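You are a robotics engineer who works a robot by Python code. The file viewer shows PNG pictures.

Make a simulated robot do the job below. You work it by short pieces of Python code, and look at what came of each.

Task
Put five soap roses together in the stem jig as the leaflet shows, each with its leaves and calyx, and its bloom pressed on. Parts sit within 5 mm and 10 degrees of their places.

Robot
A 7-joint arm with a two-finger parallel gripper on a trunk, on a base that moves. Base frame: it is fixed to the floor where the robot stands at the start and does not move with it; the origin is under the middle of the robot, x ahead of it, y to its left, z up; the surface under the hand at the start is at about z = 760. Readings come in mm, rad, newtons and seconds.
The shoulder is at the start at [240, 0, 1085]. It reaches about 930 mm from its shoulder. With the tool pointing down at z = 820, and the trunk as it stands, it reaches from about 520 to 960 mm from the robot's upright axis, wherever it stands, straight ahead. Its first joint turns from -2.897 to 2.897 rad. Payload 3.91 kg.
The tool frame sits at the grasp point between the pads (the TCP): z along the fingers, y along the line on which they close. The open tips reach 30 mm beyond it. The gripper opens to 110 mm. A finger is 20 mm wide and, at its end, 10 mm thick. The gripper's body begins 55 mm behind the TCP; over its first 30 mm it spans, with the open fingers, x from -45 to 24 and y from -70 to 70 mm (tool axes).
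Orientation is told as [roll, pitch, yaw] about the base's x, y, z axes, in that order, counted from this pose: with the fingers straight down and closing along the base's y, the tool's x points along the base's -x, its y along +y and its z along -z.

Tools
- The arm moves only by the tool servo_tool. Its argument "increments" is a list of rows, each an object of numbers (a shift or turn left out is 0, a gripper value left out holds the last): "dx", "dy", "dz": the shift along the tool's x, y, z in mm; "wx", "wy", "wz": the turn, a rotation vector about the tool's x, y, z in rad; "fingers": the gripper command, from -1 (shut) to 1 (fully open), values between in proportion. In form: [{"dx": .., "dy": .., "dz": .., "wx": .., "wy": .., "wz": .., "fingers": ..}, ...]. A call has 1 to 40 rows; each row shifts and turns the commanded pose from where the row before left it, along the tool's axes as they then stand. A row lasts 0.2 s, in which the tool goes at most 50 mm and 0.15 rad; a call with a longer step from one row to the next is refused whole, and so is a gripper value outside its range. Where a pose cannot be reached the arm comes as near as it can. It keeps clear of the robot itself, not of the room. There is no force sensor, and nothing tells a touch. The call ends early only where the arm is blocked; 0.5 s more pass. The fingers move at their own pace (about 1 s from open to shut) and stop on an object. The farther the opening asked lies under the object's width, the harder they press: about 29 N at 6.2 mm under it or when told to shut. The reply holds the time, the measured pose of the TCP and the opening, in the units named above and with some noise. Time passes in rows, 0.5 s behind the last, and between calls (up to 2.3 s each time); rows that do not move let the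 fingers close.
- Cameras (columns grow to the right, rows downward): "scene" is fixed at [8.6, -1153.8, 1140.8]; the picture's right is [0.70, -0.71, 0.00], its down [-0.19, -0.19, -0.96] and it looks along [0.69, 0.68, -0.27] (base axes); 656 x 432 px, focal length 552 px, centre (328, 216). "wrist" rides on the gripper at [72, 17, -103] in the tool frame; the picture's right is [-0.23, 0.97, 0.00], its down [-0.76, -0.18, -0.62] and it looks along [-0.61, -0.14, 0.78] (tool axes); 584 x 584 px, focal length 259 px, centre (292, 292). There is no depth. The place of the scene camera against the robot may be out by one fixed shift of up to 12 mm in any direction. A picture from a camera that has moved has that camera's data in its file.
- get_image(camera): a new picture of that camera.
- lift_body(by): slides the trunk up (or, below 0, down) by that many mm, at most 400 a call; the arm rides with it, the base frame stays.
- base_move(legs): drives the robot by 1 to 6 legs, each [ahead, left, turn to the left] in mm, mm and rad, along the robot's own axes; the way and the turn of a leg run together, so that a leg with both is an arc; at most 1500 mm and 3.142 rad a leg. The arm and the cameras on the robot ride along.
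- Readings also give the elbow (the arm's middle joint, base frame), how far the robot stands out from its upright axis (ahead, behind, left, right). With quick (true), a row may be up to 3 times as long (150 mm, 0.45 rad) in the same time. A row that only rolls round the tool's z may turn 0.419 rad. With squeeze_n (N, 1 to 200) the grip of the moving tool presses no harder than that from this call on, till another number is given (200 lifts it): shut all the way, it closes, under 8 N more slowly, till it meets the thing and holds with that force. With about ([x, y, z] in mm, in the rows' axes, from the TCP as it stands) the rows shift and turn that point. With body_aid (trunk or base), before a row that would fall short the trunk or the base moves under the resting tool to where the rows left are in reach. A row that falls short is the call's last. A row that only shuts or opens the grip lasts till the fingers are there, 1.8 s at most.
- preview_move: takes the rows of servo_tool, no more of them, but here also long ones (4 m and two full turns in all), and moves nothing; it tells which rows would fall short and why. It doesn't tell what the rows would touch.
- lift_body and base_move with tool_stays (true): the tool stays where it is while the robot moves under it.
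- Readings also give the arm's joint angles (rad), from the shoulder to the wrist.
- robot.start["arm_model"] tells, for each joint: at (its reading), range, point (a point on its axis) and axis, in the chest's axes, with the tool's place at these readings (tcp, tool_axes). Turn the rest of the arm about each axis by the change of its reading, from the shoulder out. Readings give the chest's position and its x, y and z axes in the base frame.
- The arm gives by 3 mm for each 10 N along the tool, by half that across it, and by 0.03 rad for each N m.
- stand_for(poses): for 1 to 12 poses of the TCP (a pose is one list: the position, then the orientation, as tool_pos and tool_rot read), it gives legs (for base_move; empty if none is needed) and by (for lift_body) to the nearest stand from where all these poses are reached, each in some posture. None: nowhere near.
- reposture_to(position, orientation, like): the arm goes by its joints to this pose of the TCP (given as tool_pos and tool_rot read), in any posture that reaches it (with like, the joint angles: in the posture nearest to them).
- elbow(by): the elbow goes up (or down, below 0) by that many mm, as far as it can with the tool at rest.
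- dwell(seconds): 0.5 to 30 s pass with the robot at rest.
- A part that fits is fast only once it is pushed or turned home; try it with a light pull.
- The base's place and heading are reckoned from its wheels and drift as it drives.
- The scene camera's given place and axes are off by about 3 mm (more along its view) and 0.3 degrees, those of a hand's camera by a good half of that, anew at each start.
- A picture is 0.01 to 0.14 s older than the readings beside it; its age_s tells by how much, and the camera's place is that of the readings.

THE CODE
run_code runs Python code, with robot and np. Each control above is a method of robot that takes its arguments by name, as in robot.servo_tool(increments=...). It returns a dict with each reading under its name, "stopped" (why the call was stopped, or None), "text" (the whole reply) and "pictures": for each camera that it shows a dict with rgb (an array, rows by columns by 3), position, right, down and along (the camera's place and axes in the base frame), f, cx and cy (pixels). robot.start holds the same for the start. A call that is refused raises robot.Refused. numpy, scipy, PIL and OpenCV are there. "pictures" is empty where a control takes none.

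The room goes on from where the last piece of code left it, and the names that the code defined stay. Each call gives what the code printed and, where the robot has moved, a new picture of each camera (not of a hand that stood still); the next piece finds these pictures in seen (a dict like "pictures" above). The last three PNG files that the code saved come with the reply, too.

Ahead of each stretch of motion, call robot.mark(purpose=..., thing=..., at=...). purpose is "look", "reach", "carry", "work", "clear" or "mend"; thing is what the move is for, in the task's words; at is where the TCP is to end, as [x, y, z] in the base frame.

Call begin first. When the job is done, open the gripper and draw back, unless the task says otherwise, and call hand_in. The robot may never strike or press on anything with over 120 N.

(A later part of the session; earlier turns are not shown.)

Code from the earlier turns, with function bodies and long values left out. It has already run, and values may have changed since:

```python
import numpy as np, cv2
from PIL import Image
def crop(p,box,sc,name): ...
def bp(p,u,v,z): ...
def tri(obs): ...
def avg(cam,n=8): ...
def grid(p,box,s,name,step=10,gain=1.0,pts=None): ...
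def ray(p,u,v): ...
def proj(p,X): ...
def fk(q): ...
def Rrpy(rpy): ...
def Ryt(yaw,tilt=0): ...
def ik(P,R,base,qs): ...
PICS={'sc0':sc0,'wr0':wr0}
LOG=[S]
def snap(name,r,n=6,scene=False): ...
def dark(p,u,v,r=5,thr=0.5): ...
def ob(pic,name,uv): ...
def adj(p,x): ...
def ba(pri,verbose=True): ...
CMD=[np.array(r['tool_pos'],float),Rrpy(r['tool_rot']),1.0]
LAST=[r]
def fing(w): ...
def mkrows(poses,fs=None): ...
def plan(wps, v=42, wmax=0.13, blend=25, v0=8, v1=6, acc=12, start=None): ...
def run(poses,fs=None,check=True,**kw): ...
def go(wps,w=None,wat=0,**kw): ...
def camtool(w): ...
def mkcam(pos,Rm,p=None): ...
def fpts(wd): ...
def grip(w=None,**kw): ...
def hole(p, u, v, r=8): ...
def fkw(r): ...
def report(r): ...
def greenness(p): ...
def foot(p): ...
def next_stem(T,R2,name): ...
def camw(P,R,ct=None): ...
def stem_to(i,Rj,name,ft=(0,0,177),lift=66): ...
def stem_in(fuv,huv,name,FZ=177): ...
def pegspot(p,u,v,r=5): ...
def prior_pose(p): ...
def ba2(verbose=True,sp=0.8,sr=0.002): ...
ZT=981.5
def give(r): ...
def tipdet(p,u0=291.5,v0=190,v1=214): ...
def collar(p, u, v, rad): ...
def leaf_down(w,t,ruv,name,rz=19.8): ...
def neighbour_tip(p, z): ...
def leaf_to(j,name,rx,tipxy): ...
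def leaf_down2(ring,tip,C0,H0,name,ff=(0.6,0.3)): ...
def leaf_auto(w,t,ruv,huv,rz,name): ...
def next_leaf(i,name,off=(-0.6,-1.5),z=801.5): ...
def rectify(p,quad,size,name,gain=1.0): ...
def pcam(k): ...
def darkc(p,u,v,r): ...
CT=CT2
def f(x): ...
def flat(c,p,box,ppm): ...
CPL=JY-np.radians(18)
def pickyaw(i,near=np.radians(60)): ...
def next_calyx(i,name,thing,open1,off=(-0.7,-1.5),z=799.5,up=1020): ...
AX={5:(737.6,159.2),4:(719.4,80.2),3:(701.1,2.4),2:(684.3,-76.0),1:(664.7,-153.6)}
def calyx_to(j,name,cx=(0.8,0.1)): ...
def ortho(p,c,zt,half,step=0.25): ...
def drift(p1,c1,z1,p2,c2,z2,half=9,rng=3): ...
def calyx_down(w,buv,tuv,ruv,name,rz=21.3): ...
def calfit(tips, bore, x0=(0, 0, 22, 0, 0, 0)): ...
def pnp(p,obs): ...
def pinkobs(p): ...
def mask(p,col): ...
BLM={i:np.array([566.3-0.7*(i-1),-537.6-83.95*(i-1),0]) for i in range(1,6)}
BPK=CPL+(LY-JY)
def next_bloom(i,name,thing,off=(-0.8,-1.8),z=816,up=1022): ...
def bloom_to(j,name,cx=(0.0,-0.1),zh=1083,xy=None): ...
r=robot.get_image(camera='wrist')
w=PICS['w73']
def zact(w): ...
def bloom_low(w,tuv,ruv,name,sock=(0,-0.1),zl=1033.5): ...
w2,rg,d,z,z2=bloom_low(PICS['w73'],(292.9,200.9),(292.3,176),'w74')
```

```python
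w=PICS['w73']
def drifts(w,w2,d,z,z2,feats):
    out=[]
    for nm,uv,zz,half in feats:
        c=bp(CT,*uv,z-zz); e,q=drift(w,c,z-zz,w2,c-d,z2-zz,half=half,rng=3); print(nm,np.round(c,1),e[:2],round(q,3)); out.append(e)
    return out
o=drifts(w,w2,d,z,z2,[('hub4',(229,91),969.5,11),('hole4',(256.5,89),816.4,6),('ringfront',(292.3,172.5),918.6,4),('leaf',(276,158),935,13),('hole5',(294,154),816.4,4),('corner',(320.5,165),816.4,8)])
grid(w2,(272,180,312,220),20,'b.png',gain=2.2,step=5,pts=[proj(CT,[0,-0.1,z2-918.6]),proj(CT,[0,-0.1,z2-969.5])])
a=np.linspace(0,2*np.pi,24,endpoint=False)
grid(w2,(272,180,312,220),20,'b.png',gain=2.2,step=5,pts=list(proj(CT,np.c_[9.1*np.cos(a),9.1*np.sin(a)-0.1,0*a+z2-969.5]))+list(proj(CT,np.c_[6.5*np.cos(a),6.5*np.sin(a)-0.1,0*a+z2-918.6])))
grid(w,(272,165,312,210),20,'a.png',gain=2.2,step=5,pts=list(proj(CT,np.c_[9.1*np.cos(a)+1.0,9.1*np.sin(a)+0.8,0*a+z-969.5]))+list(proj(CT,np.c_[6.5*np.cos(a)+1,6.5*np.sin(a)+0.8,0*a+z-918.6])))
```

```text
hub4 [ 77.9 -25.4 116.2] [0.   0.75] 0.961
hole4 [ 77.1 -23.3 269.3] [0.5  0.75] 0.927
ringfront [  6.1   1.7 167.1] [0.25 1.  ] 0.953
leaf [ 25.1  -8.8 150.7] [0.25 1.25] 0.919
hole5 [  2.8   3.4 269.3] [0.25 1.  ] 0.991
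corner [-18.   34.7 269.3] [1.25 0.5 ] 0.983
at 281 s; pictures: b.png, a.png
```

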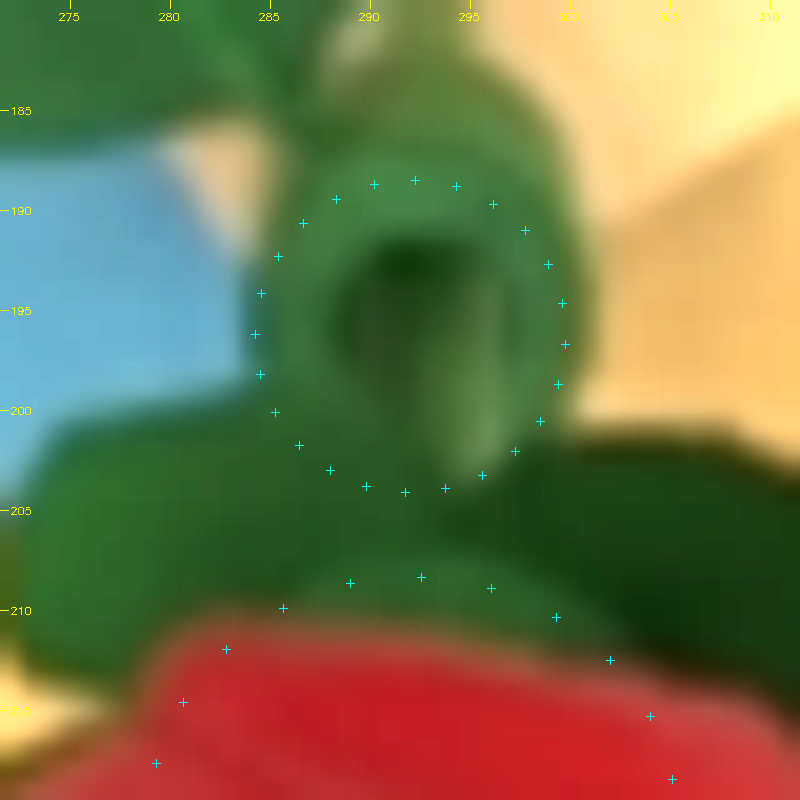

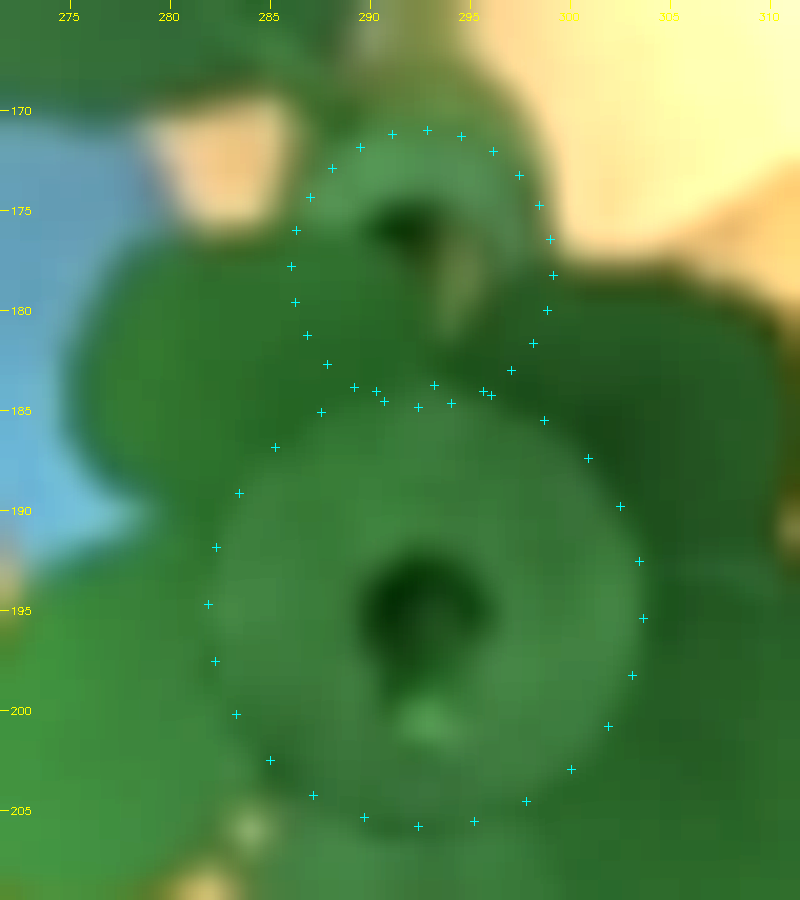

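```python
def subdrift(p1,c1,z1,p2,c2,z2,half=9,rng=3,step=0.125):
    A_=ortho(p1,c1,z1,half,step); B_=ortho(p2,c2,z2,half+rng,step)
    m=cv2.matchTemplate(B_,A_,cv2.TM_CCOEFF_NORMED); i,j=np.unravel_index(np.argmax(m),m.shape)
    return np.array([i*step-rng,j*step-rng,0]),float(m.max())
def bshift(p1,p2,box=(262,216,324,288),rng=6):
    s=8
    def up(p,b): return cv2.resize(p['f32'][b[1]:b[3],b[0]:b[2]].astype(np.float32).sum(2),None,fx=s,fy=s,interpolation=cv2.INTER_CUBIC)
    def hp(a): return a-cv2.GaussianBlur(a,(0,0),3*s)
    A_=hp(up(p1,box)); B_=hp(up(p2,(box[0]-rng,box[1]-rng,box[2]+rng,box[3]+rng)))
    m=cv2.matchTemplate(B_,A_,cv2.TM_CCOEFF_NORMED); i,j=np.unravel_index(np.argmax(m),m.shape)
    return np.array([j/s-rng,i/s-rng]),round(float(m.max()),2)
R=CMD[1]; e=np.array([0.3,0.9,0]); T=CMD[0]+R@e+[0,0,-2]
robot.mark(purpose='work',thing='bloom',at=[float(T[0]),float(T[1]),1015])
r=go([(T,R,2)],v0=2,v1=2)
w3=snap('w75',r,8,True); z3=zact(w3)
c=bp(CT,292.5,193,z2-918.6)
e2,q=subdrift(w2,c,z2-918.6,w3,c-e,z3-918.6,half=7); print('left',e2,q,z3,give(r),bshift(w2,w3))
c=bp(CT,209,95,z2-969.5)
print(subdrift(w2,c,z2-969.5,w3,c-e,z3-969.5,half=9))
```

```text
t 282.2 cmd [ 735.75  159.6  1031.5 ] grip 42.1 | meas-cmd [4.85 1.5  3.3 ] [-0.  1. -6.] | fk-cmd [4.37 0.54 2.4 ] [ 1. -1. -5.] | q [-1.496, 1.78, 1.485, 0.81, 1.477, 1.775, 2.555] zc 1084.5 
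left [ 0.62 -0.12  0.  ] 0.9754793047904968 1034.3925103453953 2.4001163139666915 (array([-0.62, -0.12]), 0.82)
(array([ 0.75, -0.25,  0.  ]), 0.9798465371131897)
at 282 s; pictures: scene, wrist
```

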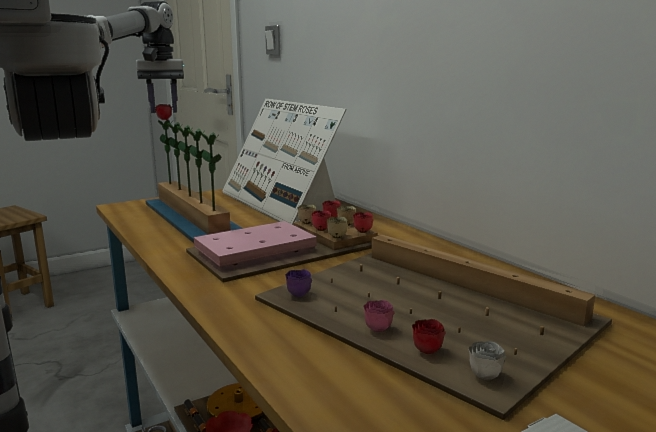

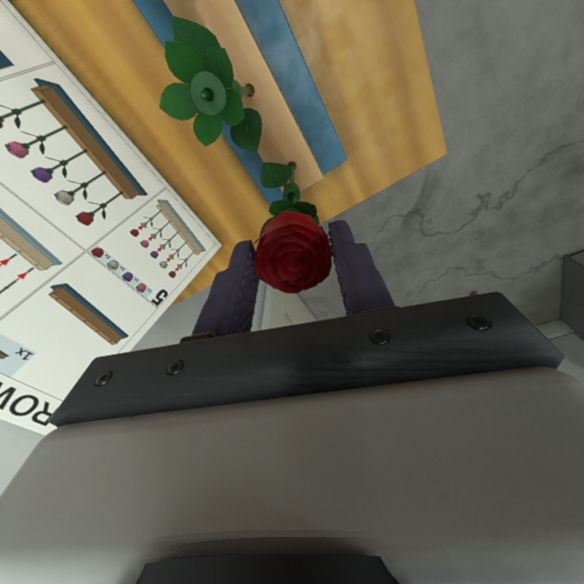

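```python
def side(ks,box,s,name,gain=1.8):
    ims=[]
    for k in ks:
        grid(PICS[k],box,s,name,gain=gain); ims.append(np.array(Image.open(name)))
    Image.fromarray(np.hstack(ims)).save(name)
side(['w74','w75'],(242,150,342,300),6,'a.png')
side(['w74s','w75s'],(145,95,195,145),12,'b.png')
print(bshift(w2,w3,(330,220,360,290)),bshift(w2,w3,(215,240,250,300)),bshift(w2,w3,(365,325,395,350)),bshift(PICS['w73'],w2),bshift(PICS['w72'],w2))
for k in ['w73','w74','w75']: print(prior_pose(PICS[k])[0],PICS[k]['T'][0])
```

```text
(array([-0.12, -0.12]), 0.91) (array([-0.38,  0.  ]), 0.91) (array([0., 0.]), 0.99) (array([-0.25, -0.12]), 0.64) (array([-0.25,  0.12]), 0.49)
[ 740.17  161.44 1085.37] [ 740.2  161.  1086. ]
[ 740.22  161.28 1034.99] [ 740.7  160.7 1034.8]
[ 739.87  161.59 1033.99] [ 740.6  161.1 1034.8]
at 282 s; pictures: a.png, b.png
```

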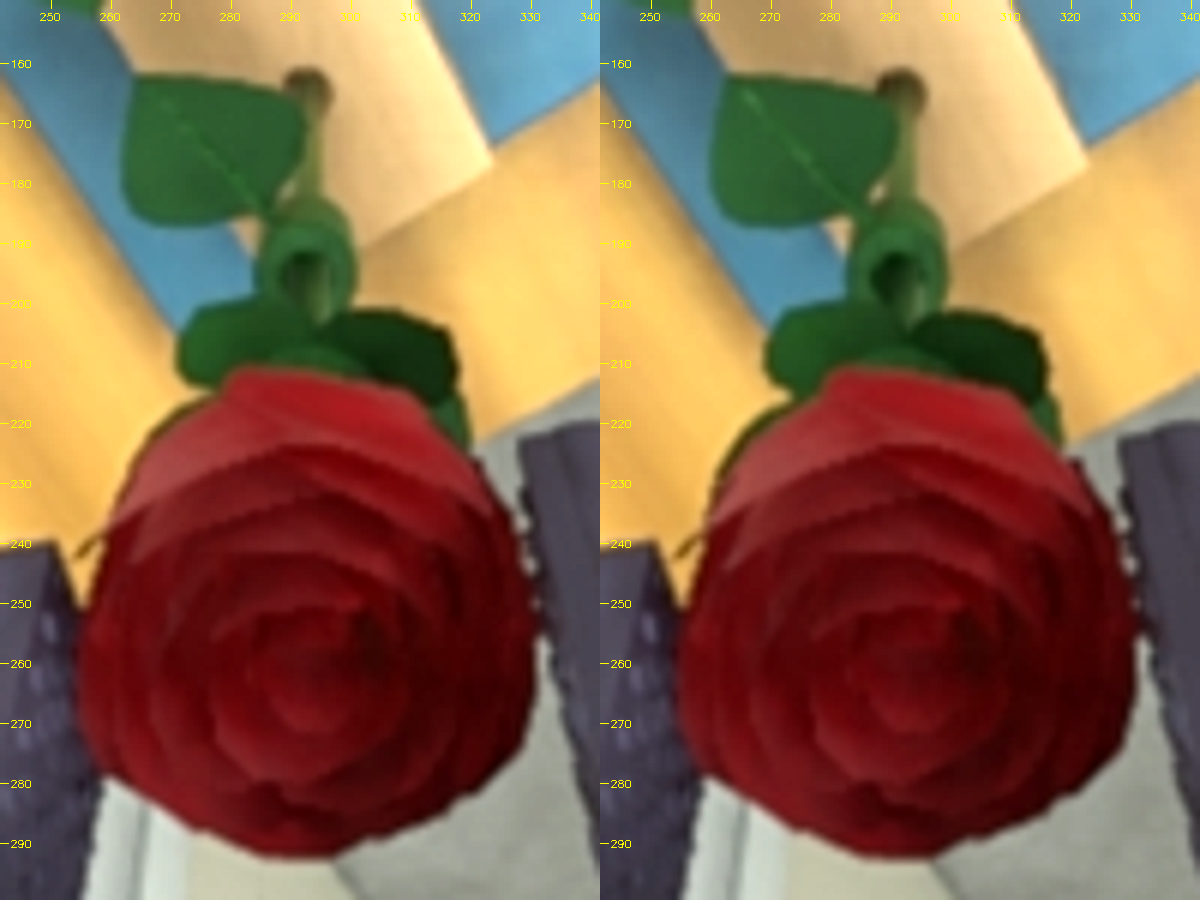

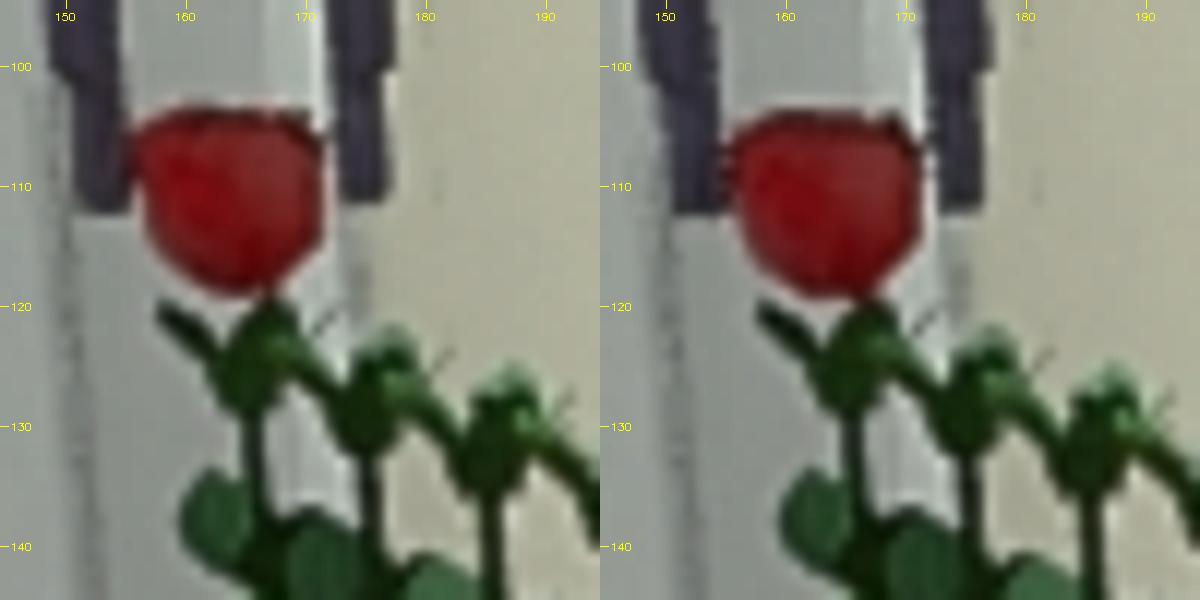

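```python
R=CMD[1]; e=np.array([0.55,-0.1,0]); T=CMD[0]+R@e
r=go([(T+[0,0,-1.2],R,1.5),(T+[0,0,-8],R,2.5)],blend=0.5,v0=1.5,v1=2.5)
w4=snap('w76',r,8,True); z4=zact(w4)
c=bp(CT,291.5,193,z3-918.6)
print('stem',subdrift(w3,c,z3-918.6,w4,c-e,z4-918.6,half=7),z4,give(r),bshift(w3,w4))
c=bp(CT,208,95,z3-969.5)
print('hub4',subdrift(w3,c,z3-969.5,w4,c-e,z4-969.5,half=9))
side(['w75','w76'],(242,150,342,300),6,'a.png')
side(['w75s','w76s'],(145,95,195,145),12,'b.png')
```

```text
t 283.3 cmd [ 735.55  159.08 1023.5 ] grip 42.1 | meas-cmd [3.05 2.52 3.2 ] [-1. -1. -6.] | fk-cmd [3.42 0.21 1.78] [ 0. -1. -6.] | q [-1.51, 1.768, 1.487, 0.838, 1.478, 1.763, 2.543] zc 1084.5 
stem (array([-0.88,  0.25,  0.  ]), 0.9685090780258179) 1026.4624887875498 1.7803523546763245 (array([0.25, 0.12]), 0.67)
hub4 (array([-0.75, -0.38,  0.  ]), 0.9824919104576111)
at 283 s; pictures: scene, wrist, a.png, b.png
```

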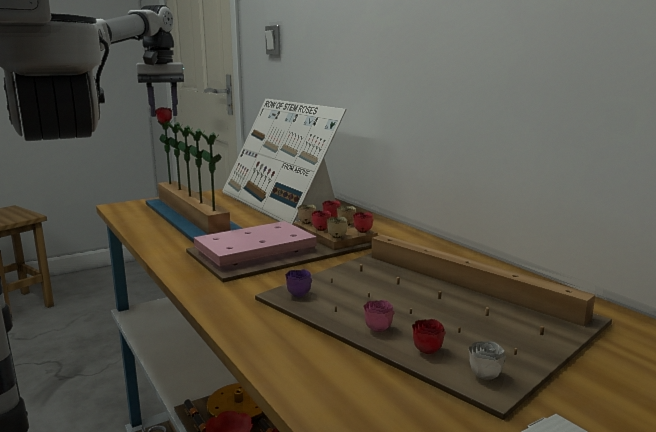

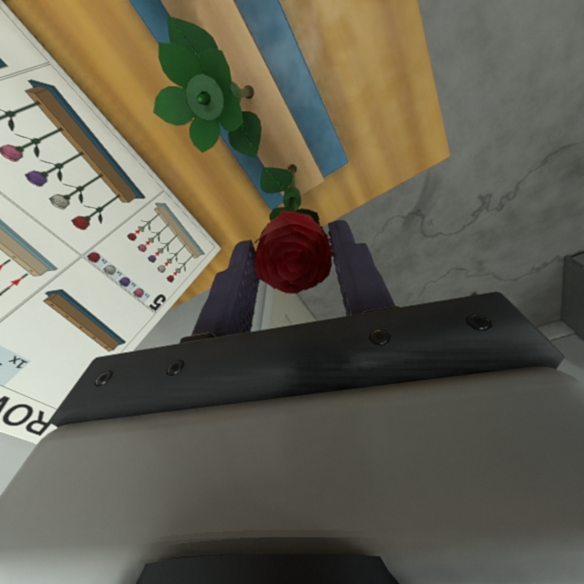

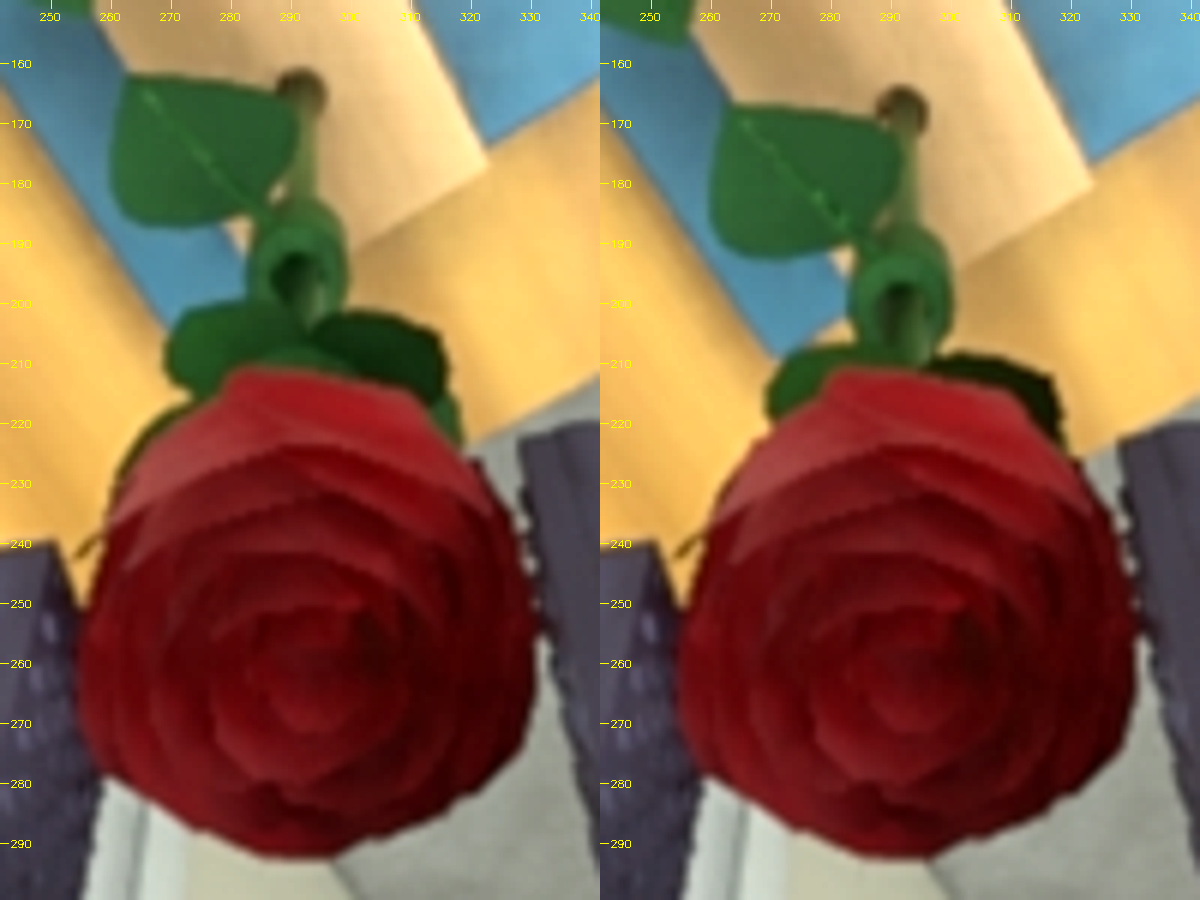

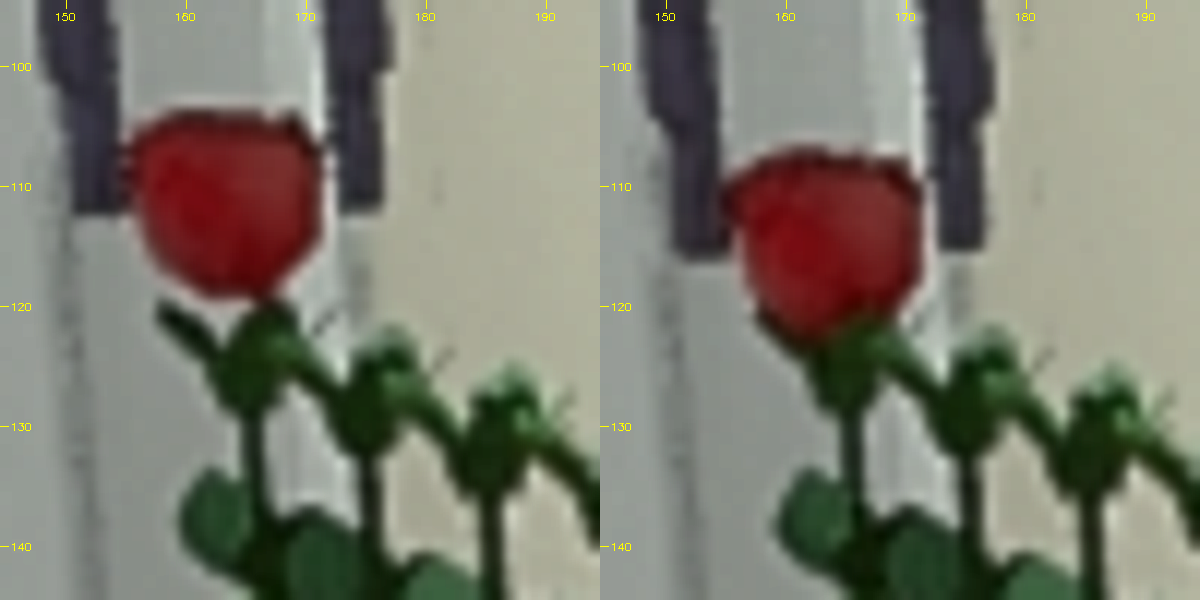

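```python
def zpic(wa,wb,za,uv=None,zz=969.5):
    # height change from the scene picture: fingers' shift
    pass
R=CMD[1]; T=CMD[0]+R@[-0.4,-0.1,0]; T[2]=1014
r=go([(T,R)],v=2.5,v0=2.5,v1=1.5)
w5=snap('w77',r,8,True); z5=zact(w5); print(z5,give(r),bshift(w4,w5))
side(['w76','w77'],(242,150,342,300),6,'a.png')
side(['w76s','w77s'],(145,95,195,145),12,'b.png')
```

```text
t 284.4 cmd [ 735.84  159.37 1014.  ] grip 42.1 | meas-cmd [3.46 0.53 6.3 ] [ 2. -4. -6.] | fk-cmd [3.57 0.01 5.8 ] [ 3. -3. -5.] | q [-1.515, 1.761, 1.491, 0.85, 1.48, 1.752, 2.536] zc 1084.7 
1020.2496991354776 5.804872524324992 (array([0., 0.]), 0.9)
at 284 s; pictures: scene, wrist, a.png, b.png
```

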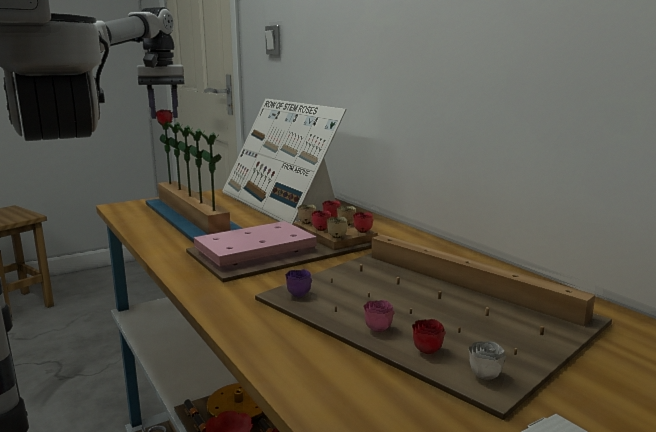

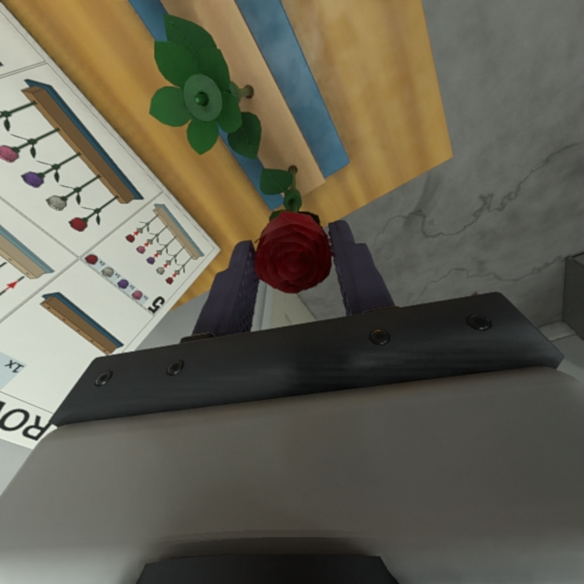

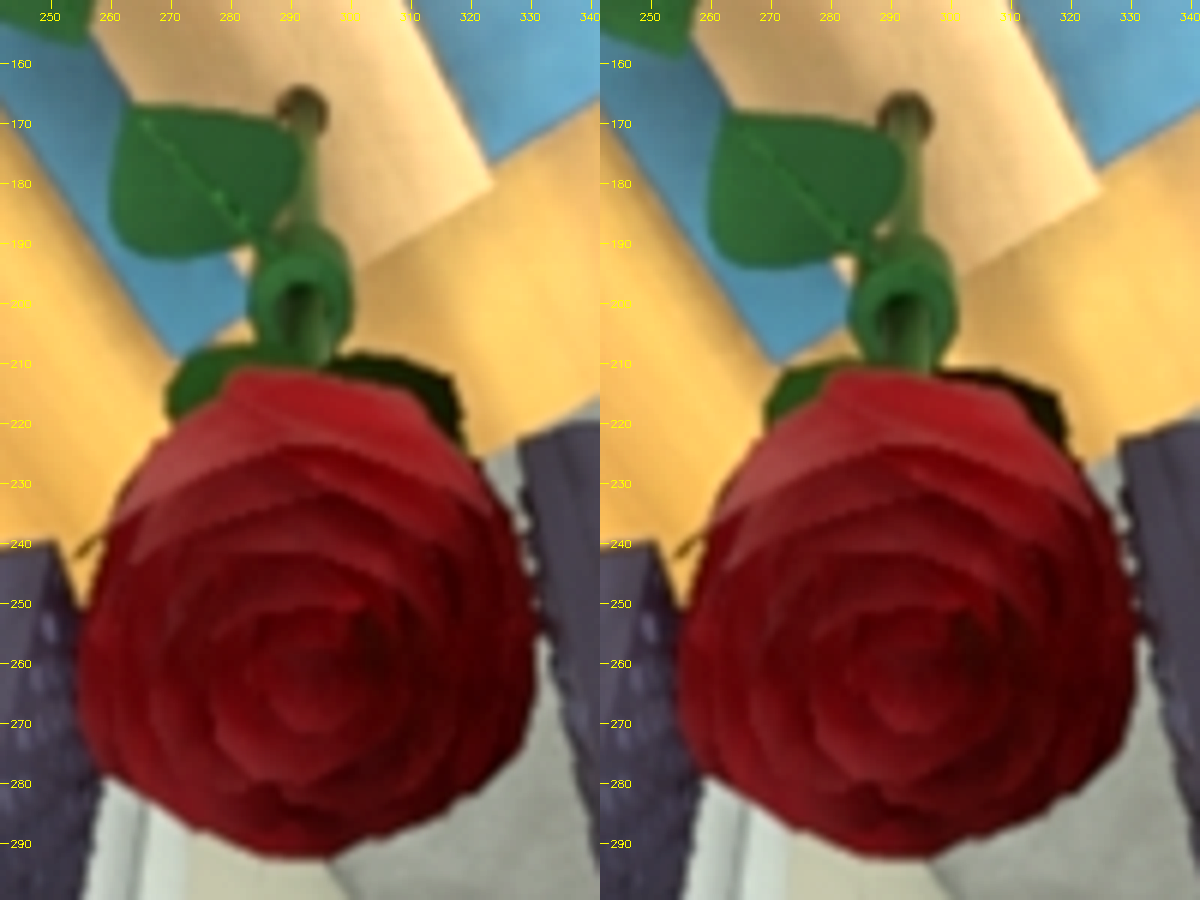

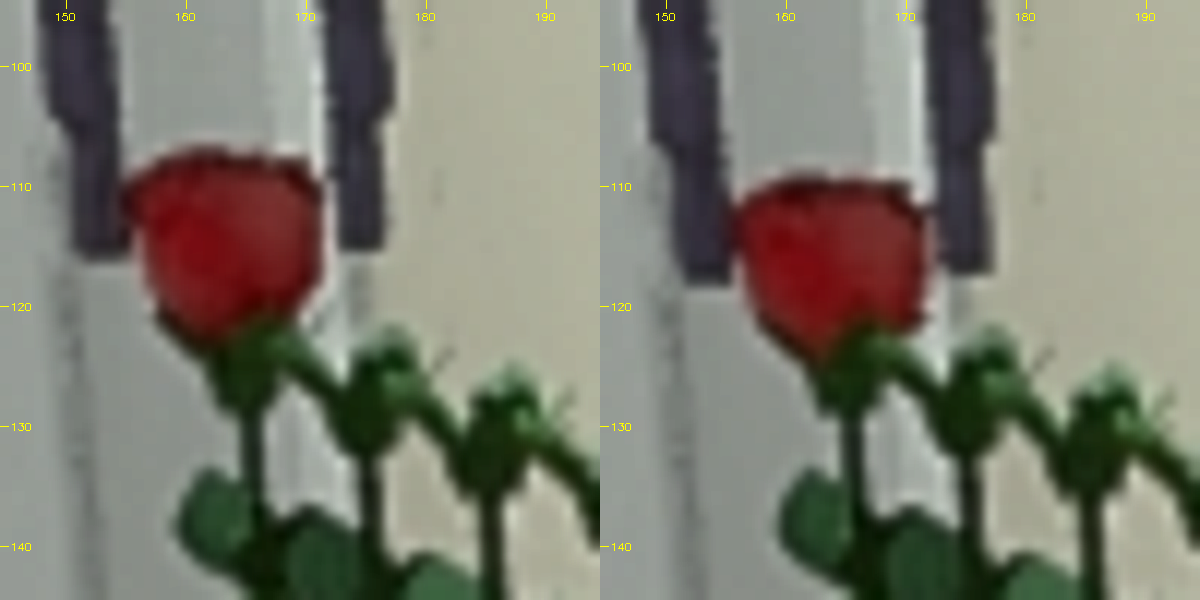

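```python
R=CMD[1]; T=CMD[0].copy(); T[2]=1011
r=go([(T,R)],v=1.5,v0=1.5,v1=1.5)
w6=snap('w78',r,8,True); z6=zact(w6); print(z6,give(r),bshift(w5,w6),bshift(w5,w6,(284,190,301,208),4))
side(['w77','w78'],(242,150,342,300),6,'a.png')
side(['w77s','w78s'],(145,95,195,145),12,'b.png')
```

```text
t 285.0 cmd [ 735.84  159.37 1011.  ] grip 42.1 | meas-cmd [3.66 0.83 9.1 ] [ 1. -5. -6.] | fk-cmd [3.79 0.42 6.91] [ 0. -3. -5.] | q [-1.513, 1.759, 1.491, 0.845, 1.48, 1.752, 2.539] zc 1083.9 
1020.0617070190608 6.913778431752235 (array([0., 0.]), 0.93) (array([0.12, 0.  ]), 0.72)
at 285 s; pictures: scene, wrist, a.png, b.png
```

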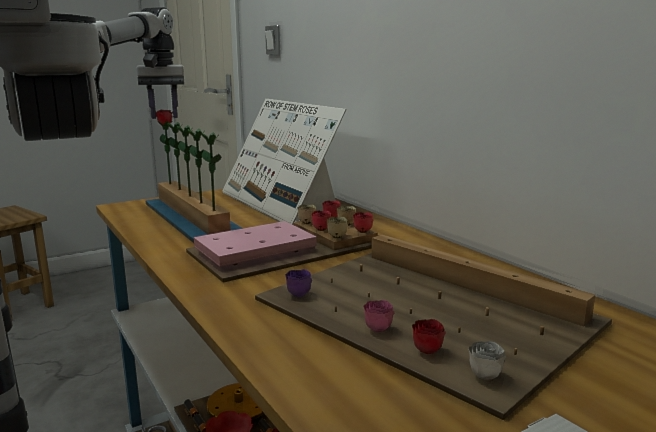

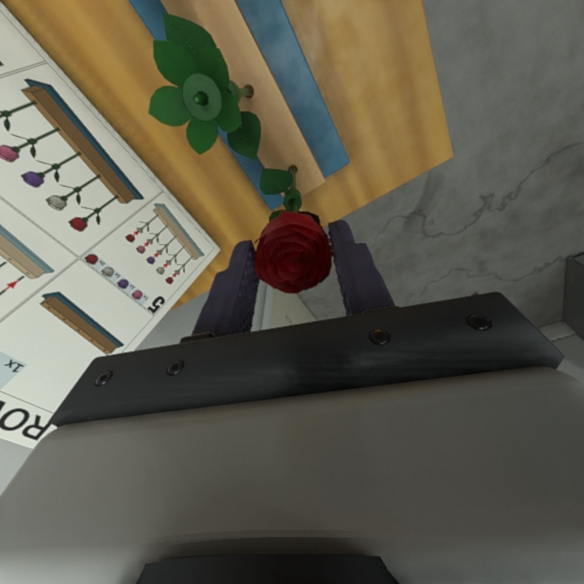

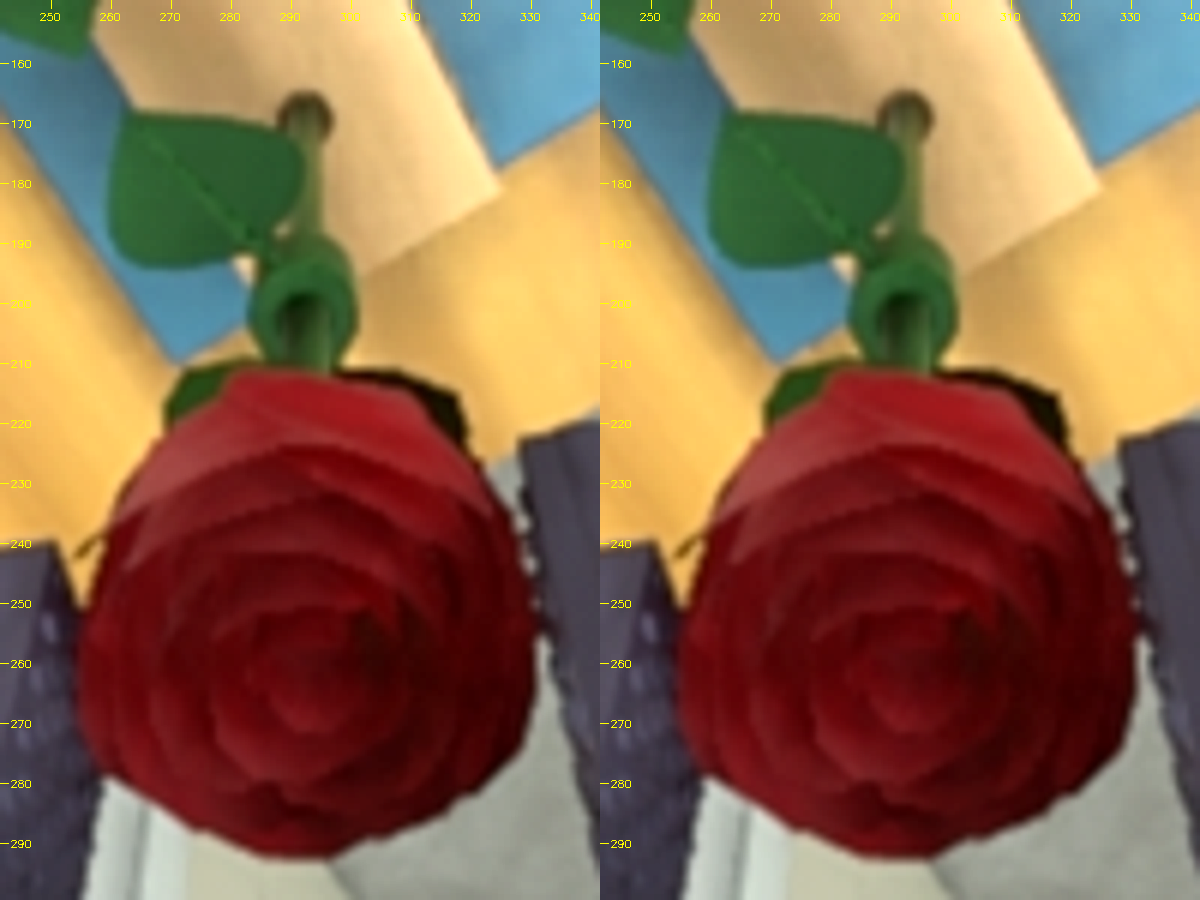

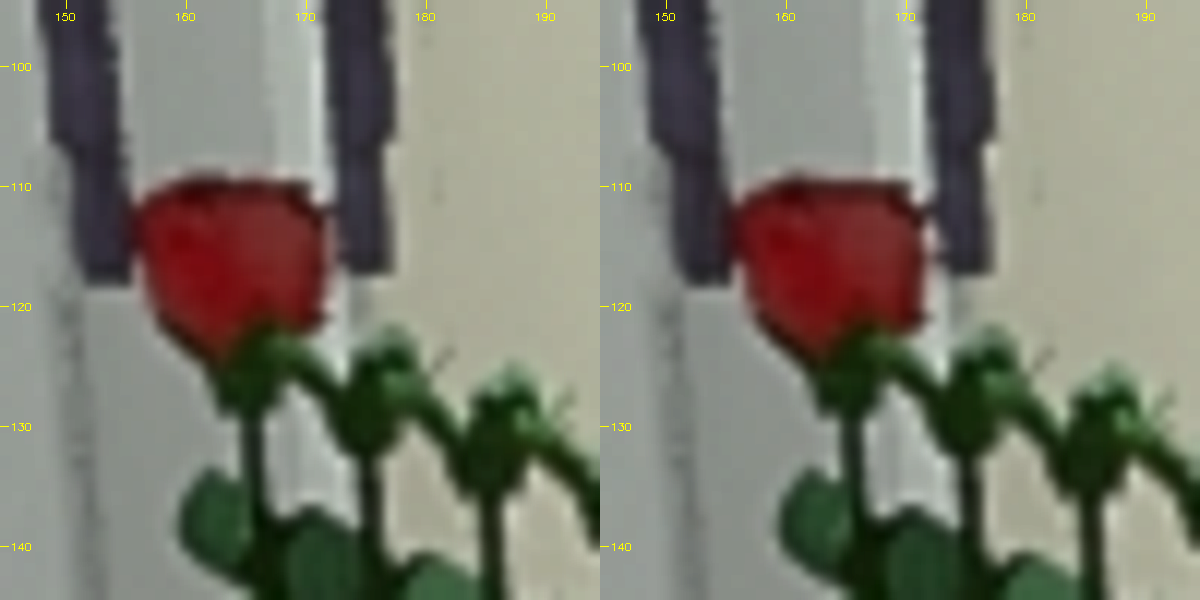

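```python
R=CMD[1]; T=CMD[0].copy(); T[2]=1023.5
r=go([(T,R)],v=4,v0=4,v1=2)
w7=snap('w79',r,8,True); z7=zact(w7); print(z7,give(r),bshift(w6,w7),'ring',bshift(w6,w7,(284,190,301,208),5),'leaf',bshift(w6,w7,(258,166,285,196),5))
side(['w78','w79'],(242,150,342,300),6,'a.png')
side(['w78s','w79s'],(145,95,195,165),12,'b.png')
```

```text
t 286.1 cmd [ 735.84  159.37 1023.5 ] grip 42.1 | meas-cmd [3.56 1.33 1.2 ] [-1. -1. -6.] | fk-cmd [ 3.91 -0.95  2.73] [-0.  0. -6.] | q [-1.508, 1.768, 1.489, 0.838, 1.477, 1.763, 2.541] zc 1086.0 
1024.8987777284774 2.734432355300214 (array([0., 0.]), 0.93) ring (array([0.  , 0.12]), 0.72) leaf (array([0.38, 0.12]), 0.94)
at 286 s; pictures: scene, wrist, a.png, b.png
```

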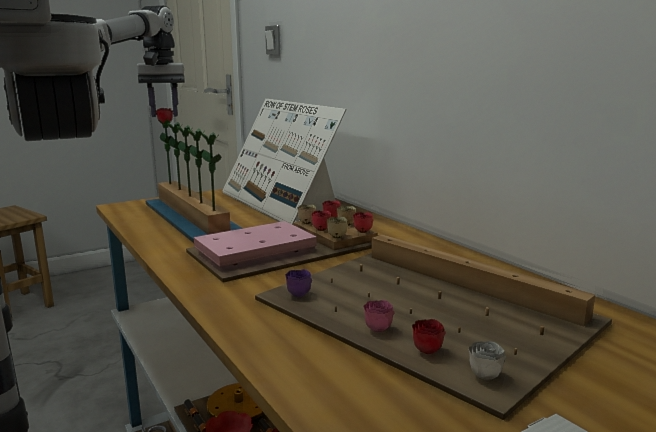

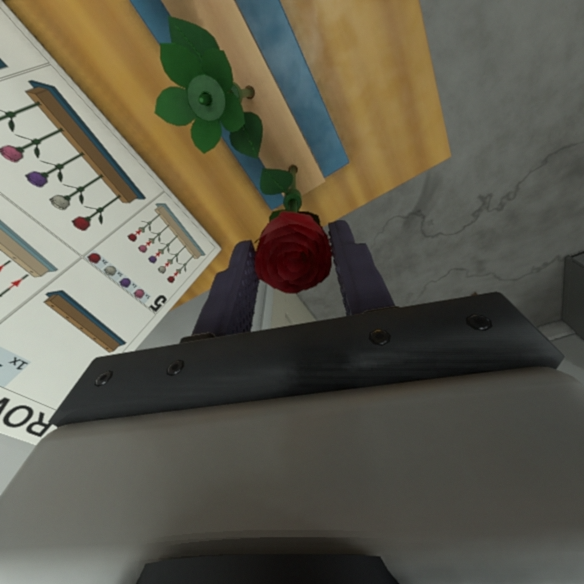

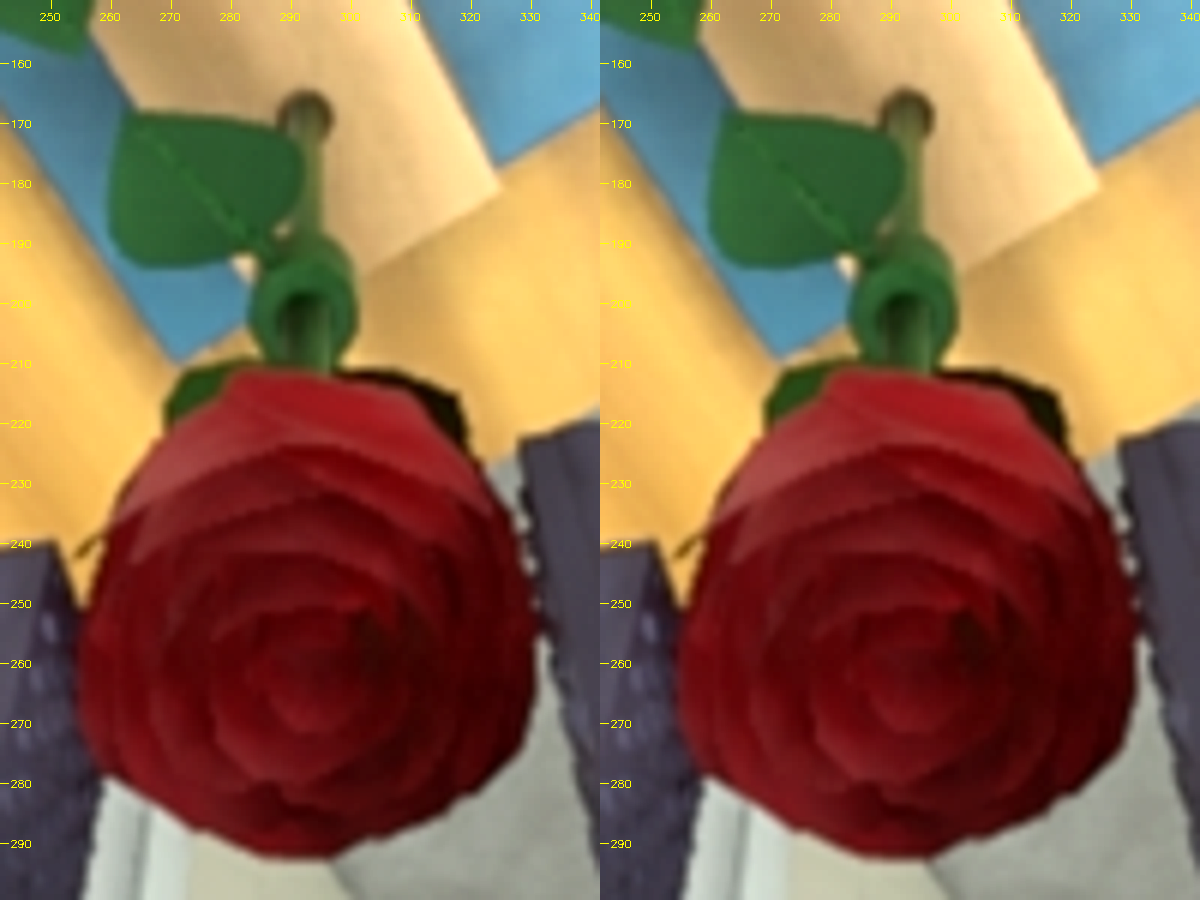

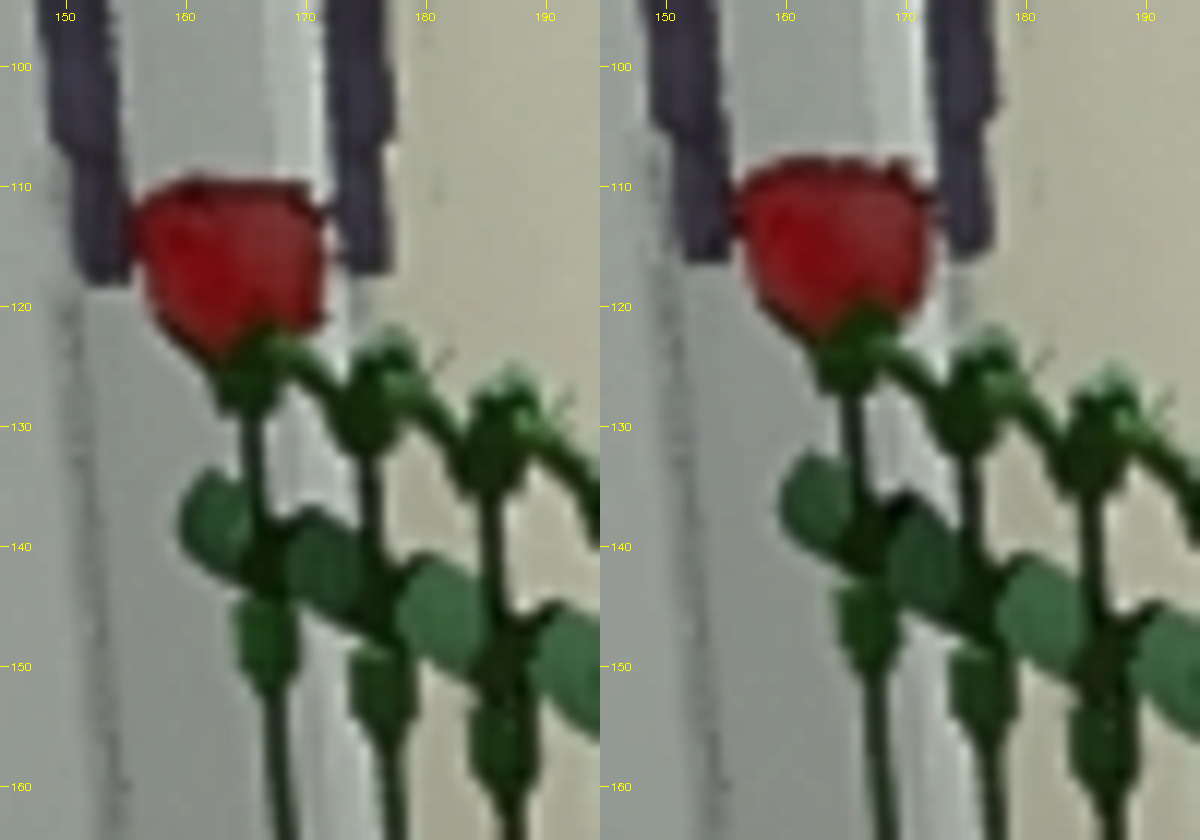

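```python
h=bp(CT,292.5,168.7,z7-816.4); print('hole in tool',h)
R=CMD[1]; T=CMD[0]+R@[0.6*h[0],0.6*h[1],0]; T[2]=1017.3
r=go([(T,R)],v=2.5,v0=2.5,v1=1.5)
w8=snap('w80',r,6,True); print(zact(w8),give(r))
print('hole',bshift(w6,w8,(284,162,302,174),4))
side(['w78','w80'],(242,150,342,300),6,'a.png')
```

```text
hole in tool [ -0.08   0.56 208.5 ]
t 287.0 cmd [ 735.58  159.58 1017.3 ] grip 42.1 | meas-cmd [ 3.72 -0.08  3.9 ] [-0. -2. -5.] | fk-cmd [ 4.04 -0.32  4.08] [ 0. -0. -7.] | q [-1.511, 1.761, 1.491, 0.843, 1.48, 1.756, 2.541] zc 1086.1 
1020.9238001540971 4.08424660454159
hole (array([-0.25,  0.12]), 0.97)
at 287 s; pictures: scene, wrist, a.png
```

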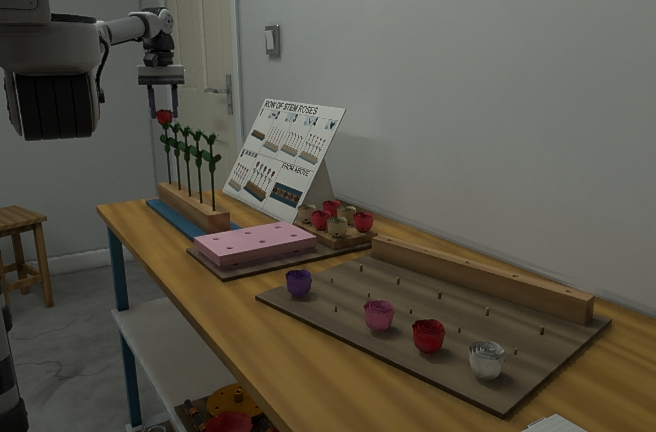

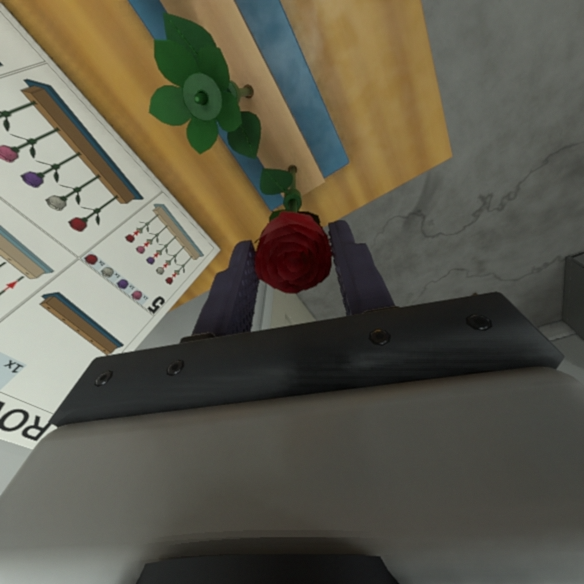

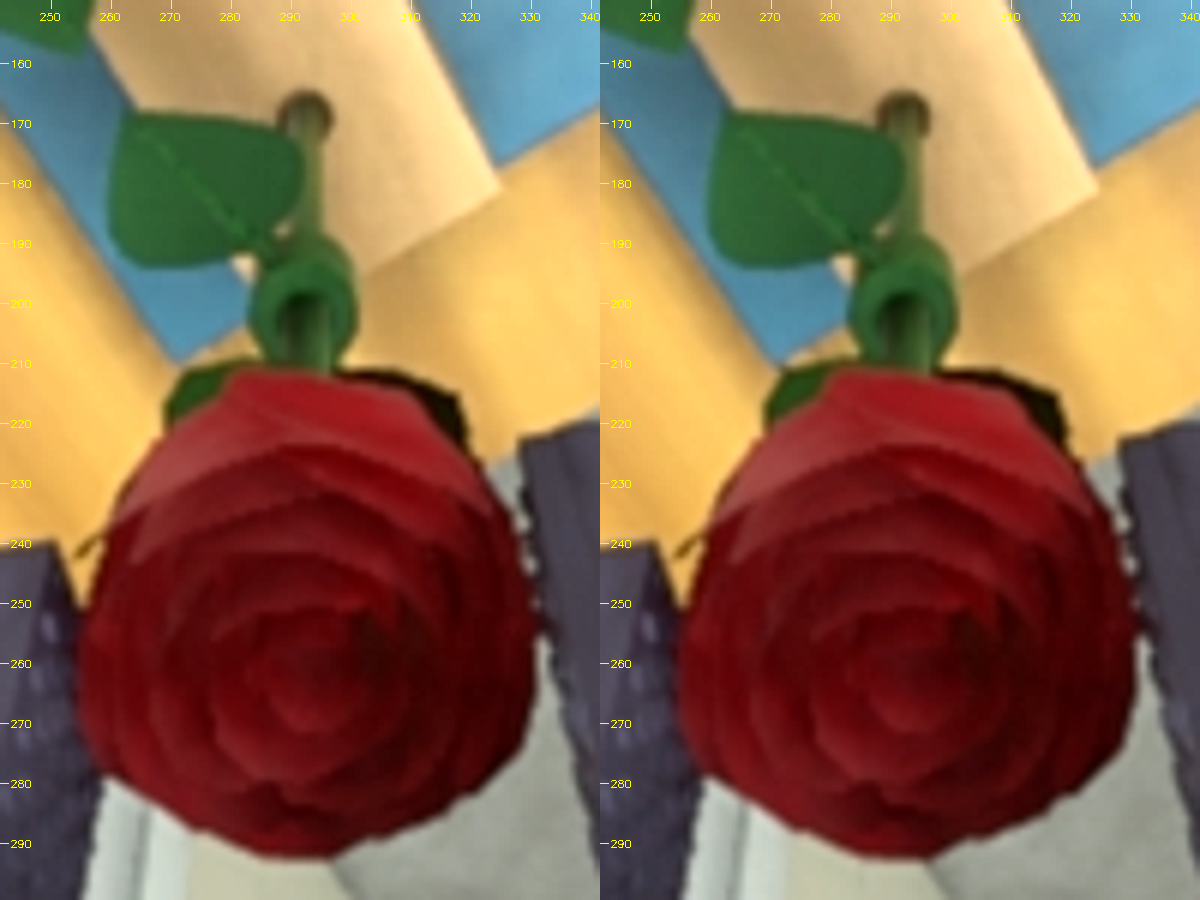

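```python
def next_bloom(i,name,off=(-0.8,-1.8),z=816,up=1050,wo=64):
    P0=CMD[0].copy(); R0_=CMD[1]
    robot.mark(purpose='clear',thing='bloom',at=[float(P0[0]),float(P0[1]),up])
    r=grip(wo); wa=snap(name+'a',r,4,True)
    T=np.array([BLM[i][0]+off[0],BLM[i][1]+off[1],z]); RL=Ryt(BPK)
    robot.mark(purpose='reach',thing='bloom',at=T.tolist())
    wps=[([P0[0],P0[1],up],R0_,18),([P0[0]-7,P0[1]-30,up+8],R0_)]
    if P0[1]>-120: wps+=[([645,-195,up-8],R0_)]
    r=go(wps+[(T+[3,18,80],RL),(T+[0,0,42],RL,25),(T,RL,14)],blend=12)
    w=snap(name,r,8,True)
    side(['w70',name],(232,190,352,320),5,'b.png',gain=1.5)
    grid(wa,(222,150,362,320),5,'a.png',gain=1.6)
    grid(PICS[name+'s'],(145,95,235,215),9,'c.png',gain=1.7)
    return w
w=next_bloom(5,'w81')
```

```text
t 287.8 cmd [ 735.58  159.58 1017.3 ] grip 64.0 | meas-cmd [4.22 1.62 1.9 ] [-2. -1. -5.] | fk-cmd [3.71 0.17 3.93] [ 1. -2. -5.] | q [-1.513, 1.761, 1.491, 0.845, 1.48, 1.754, 2.539] zc 1086.0 
t 294.8 cmd [ 562.7 -875.2  816. ] grip 64.0 | meas-cmd [0.9 0.8 0.2] [ 4. -0. -3.] | fk-cmd [ 0.56 -0.38  3.14] [ 5. -2. -2.] | q [0.201, 1.646, 1.826, 1.395, 1.45, 1.339, 0.093] zc 1086.3
at 295 s; pictures: scene, wrist, b.png, a.png, c.png
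```

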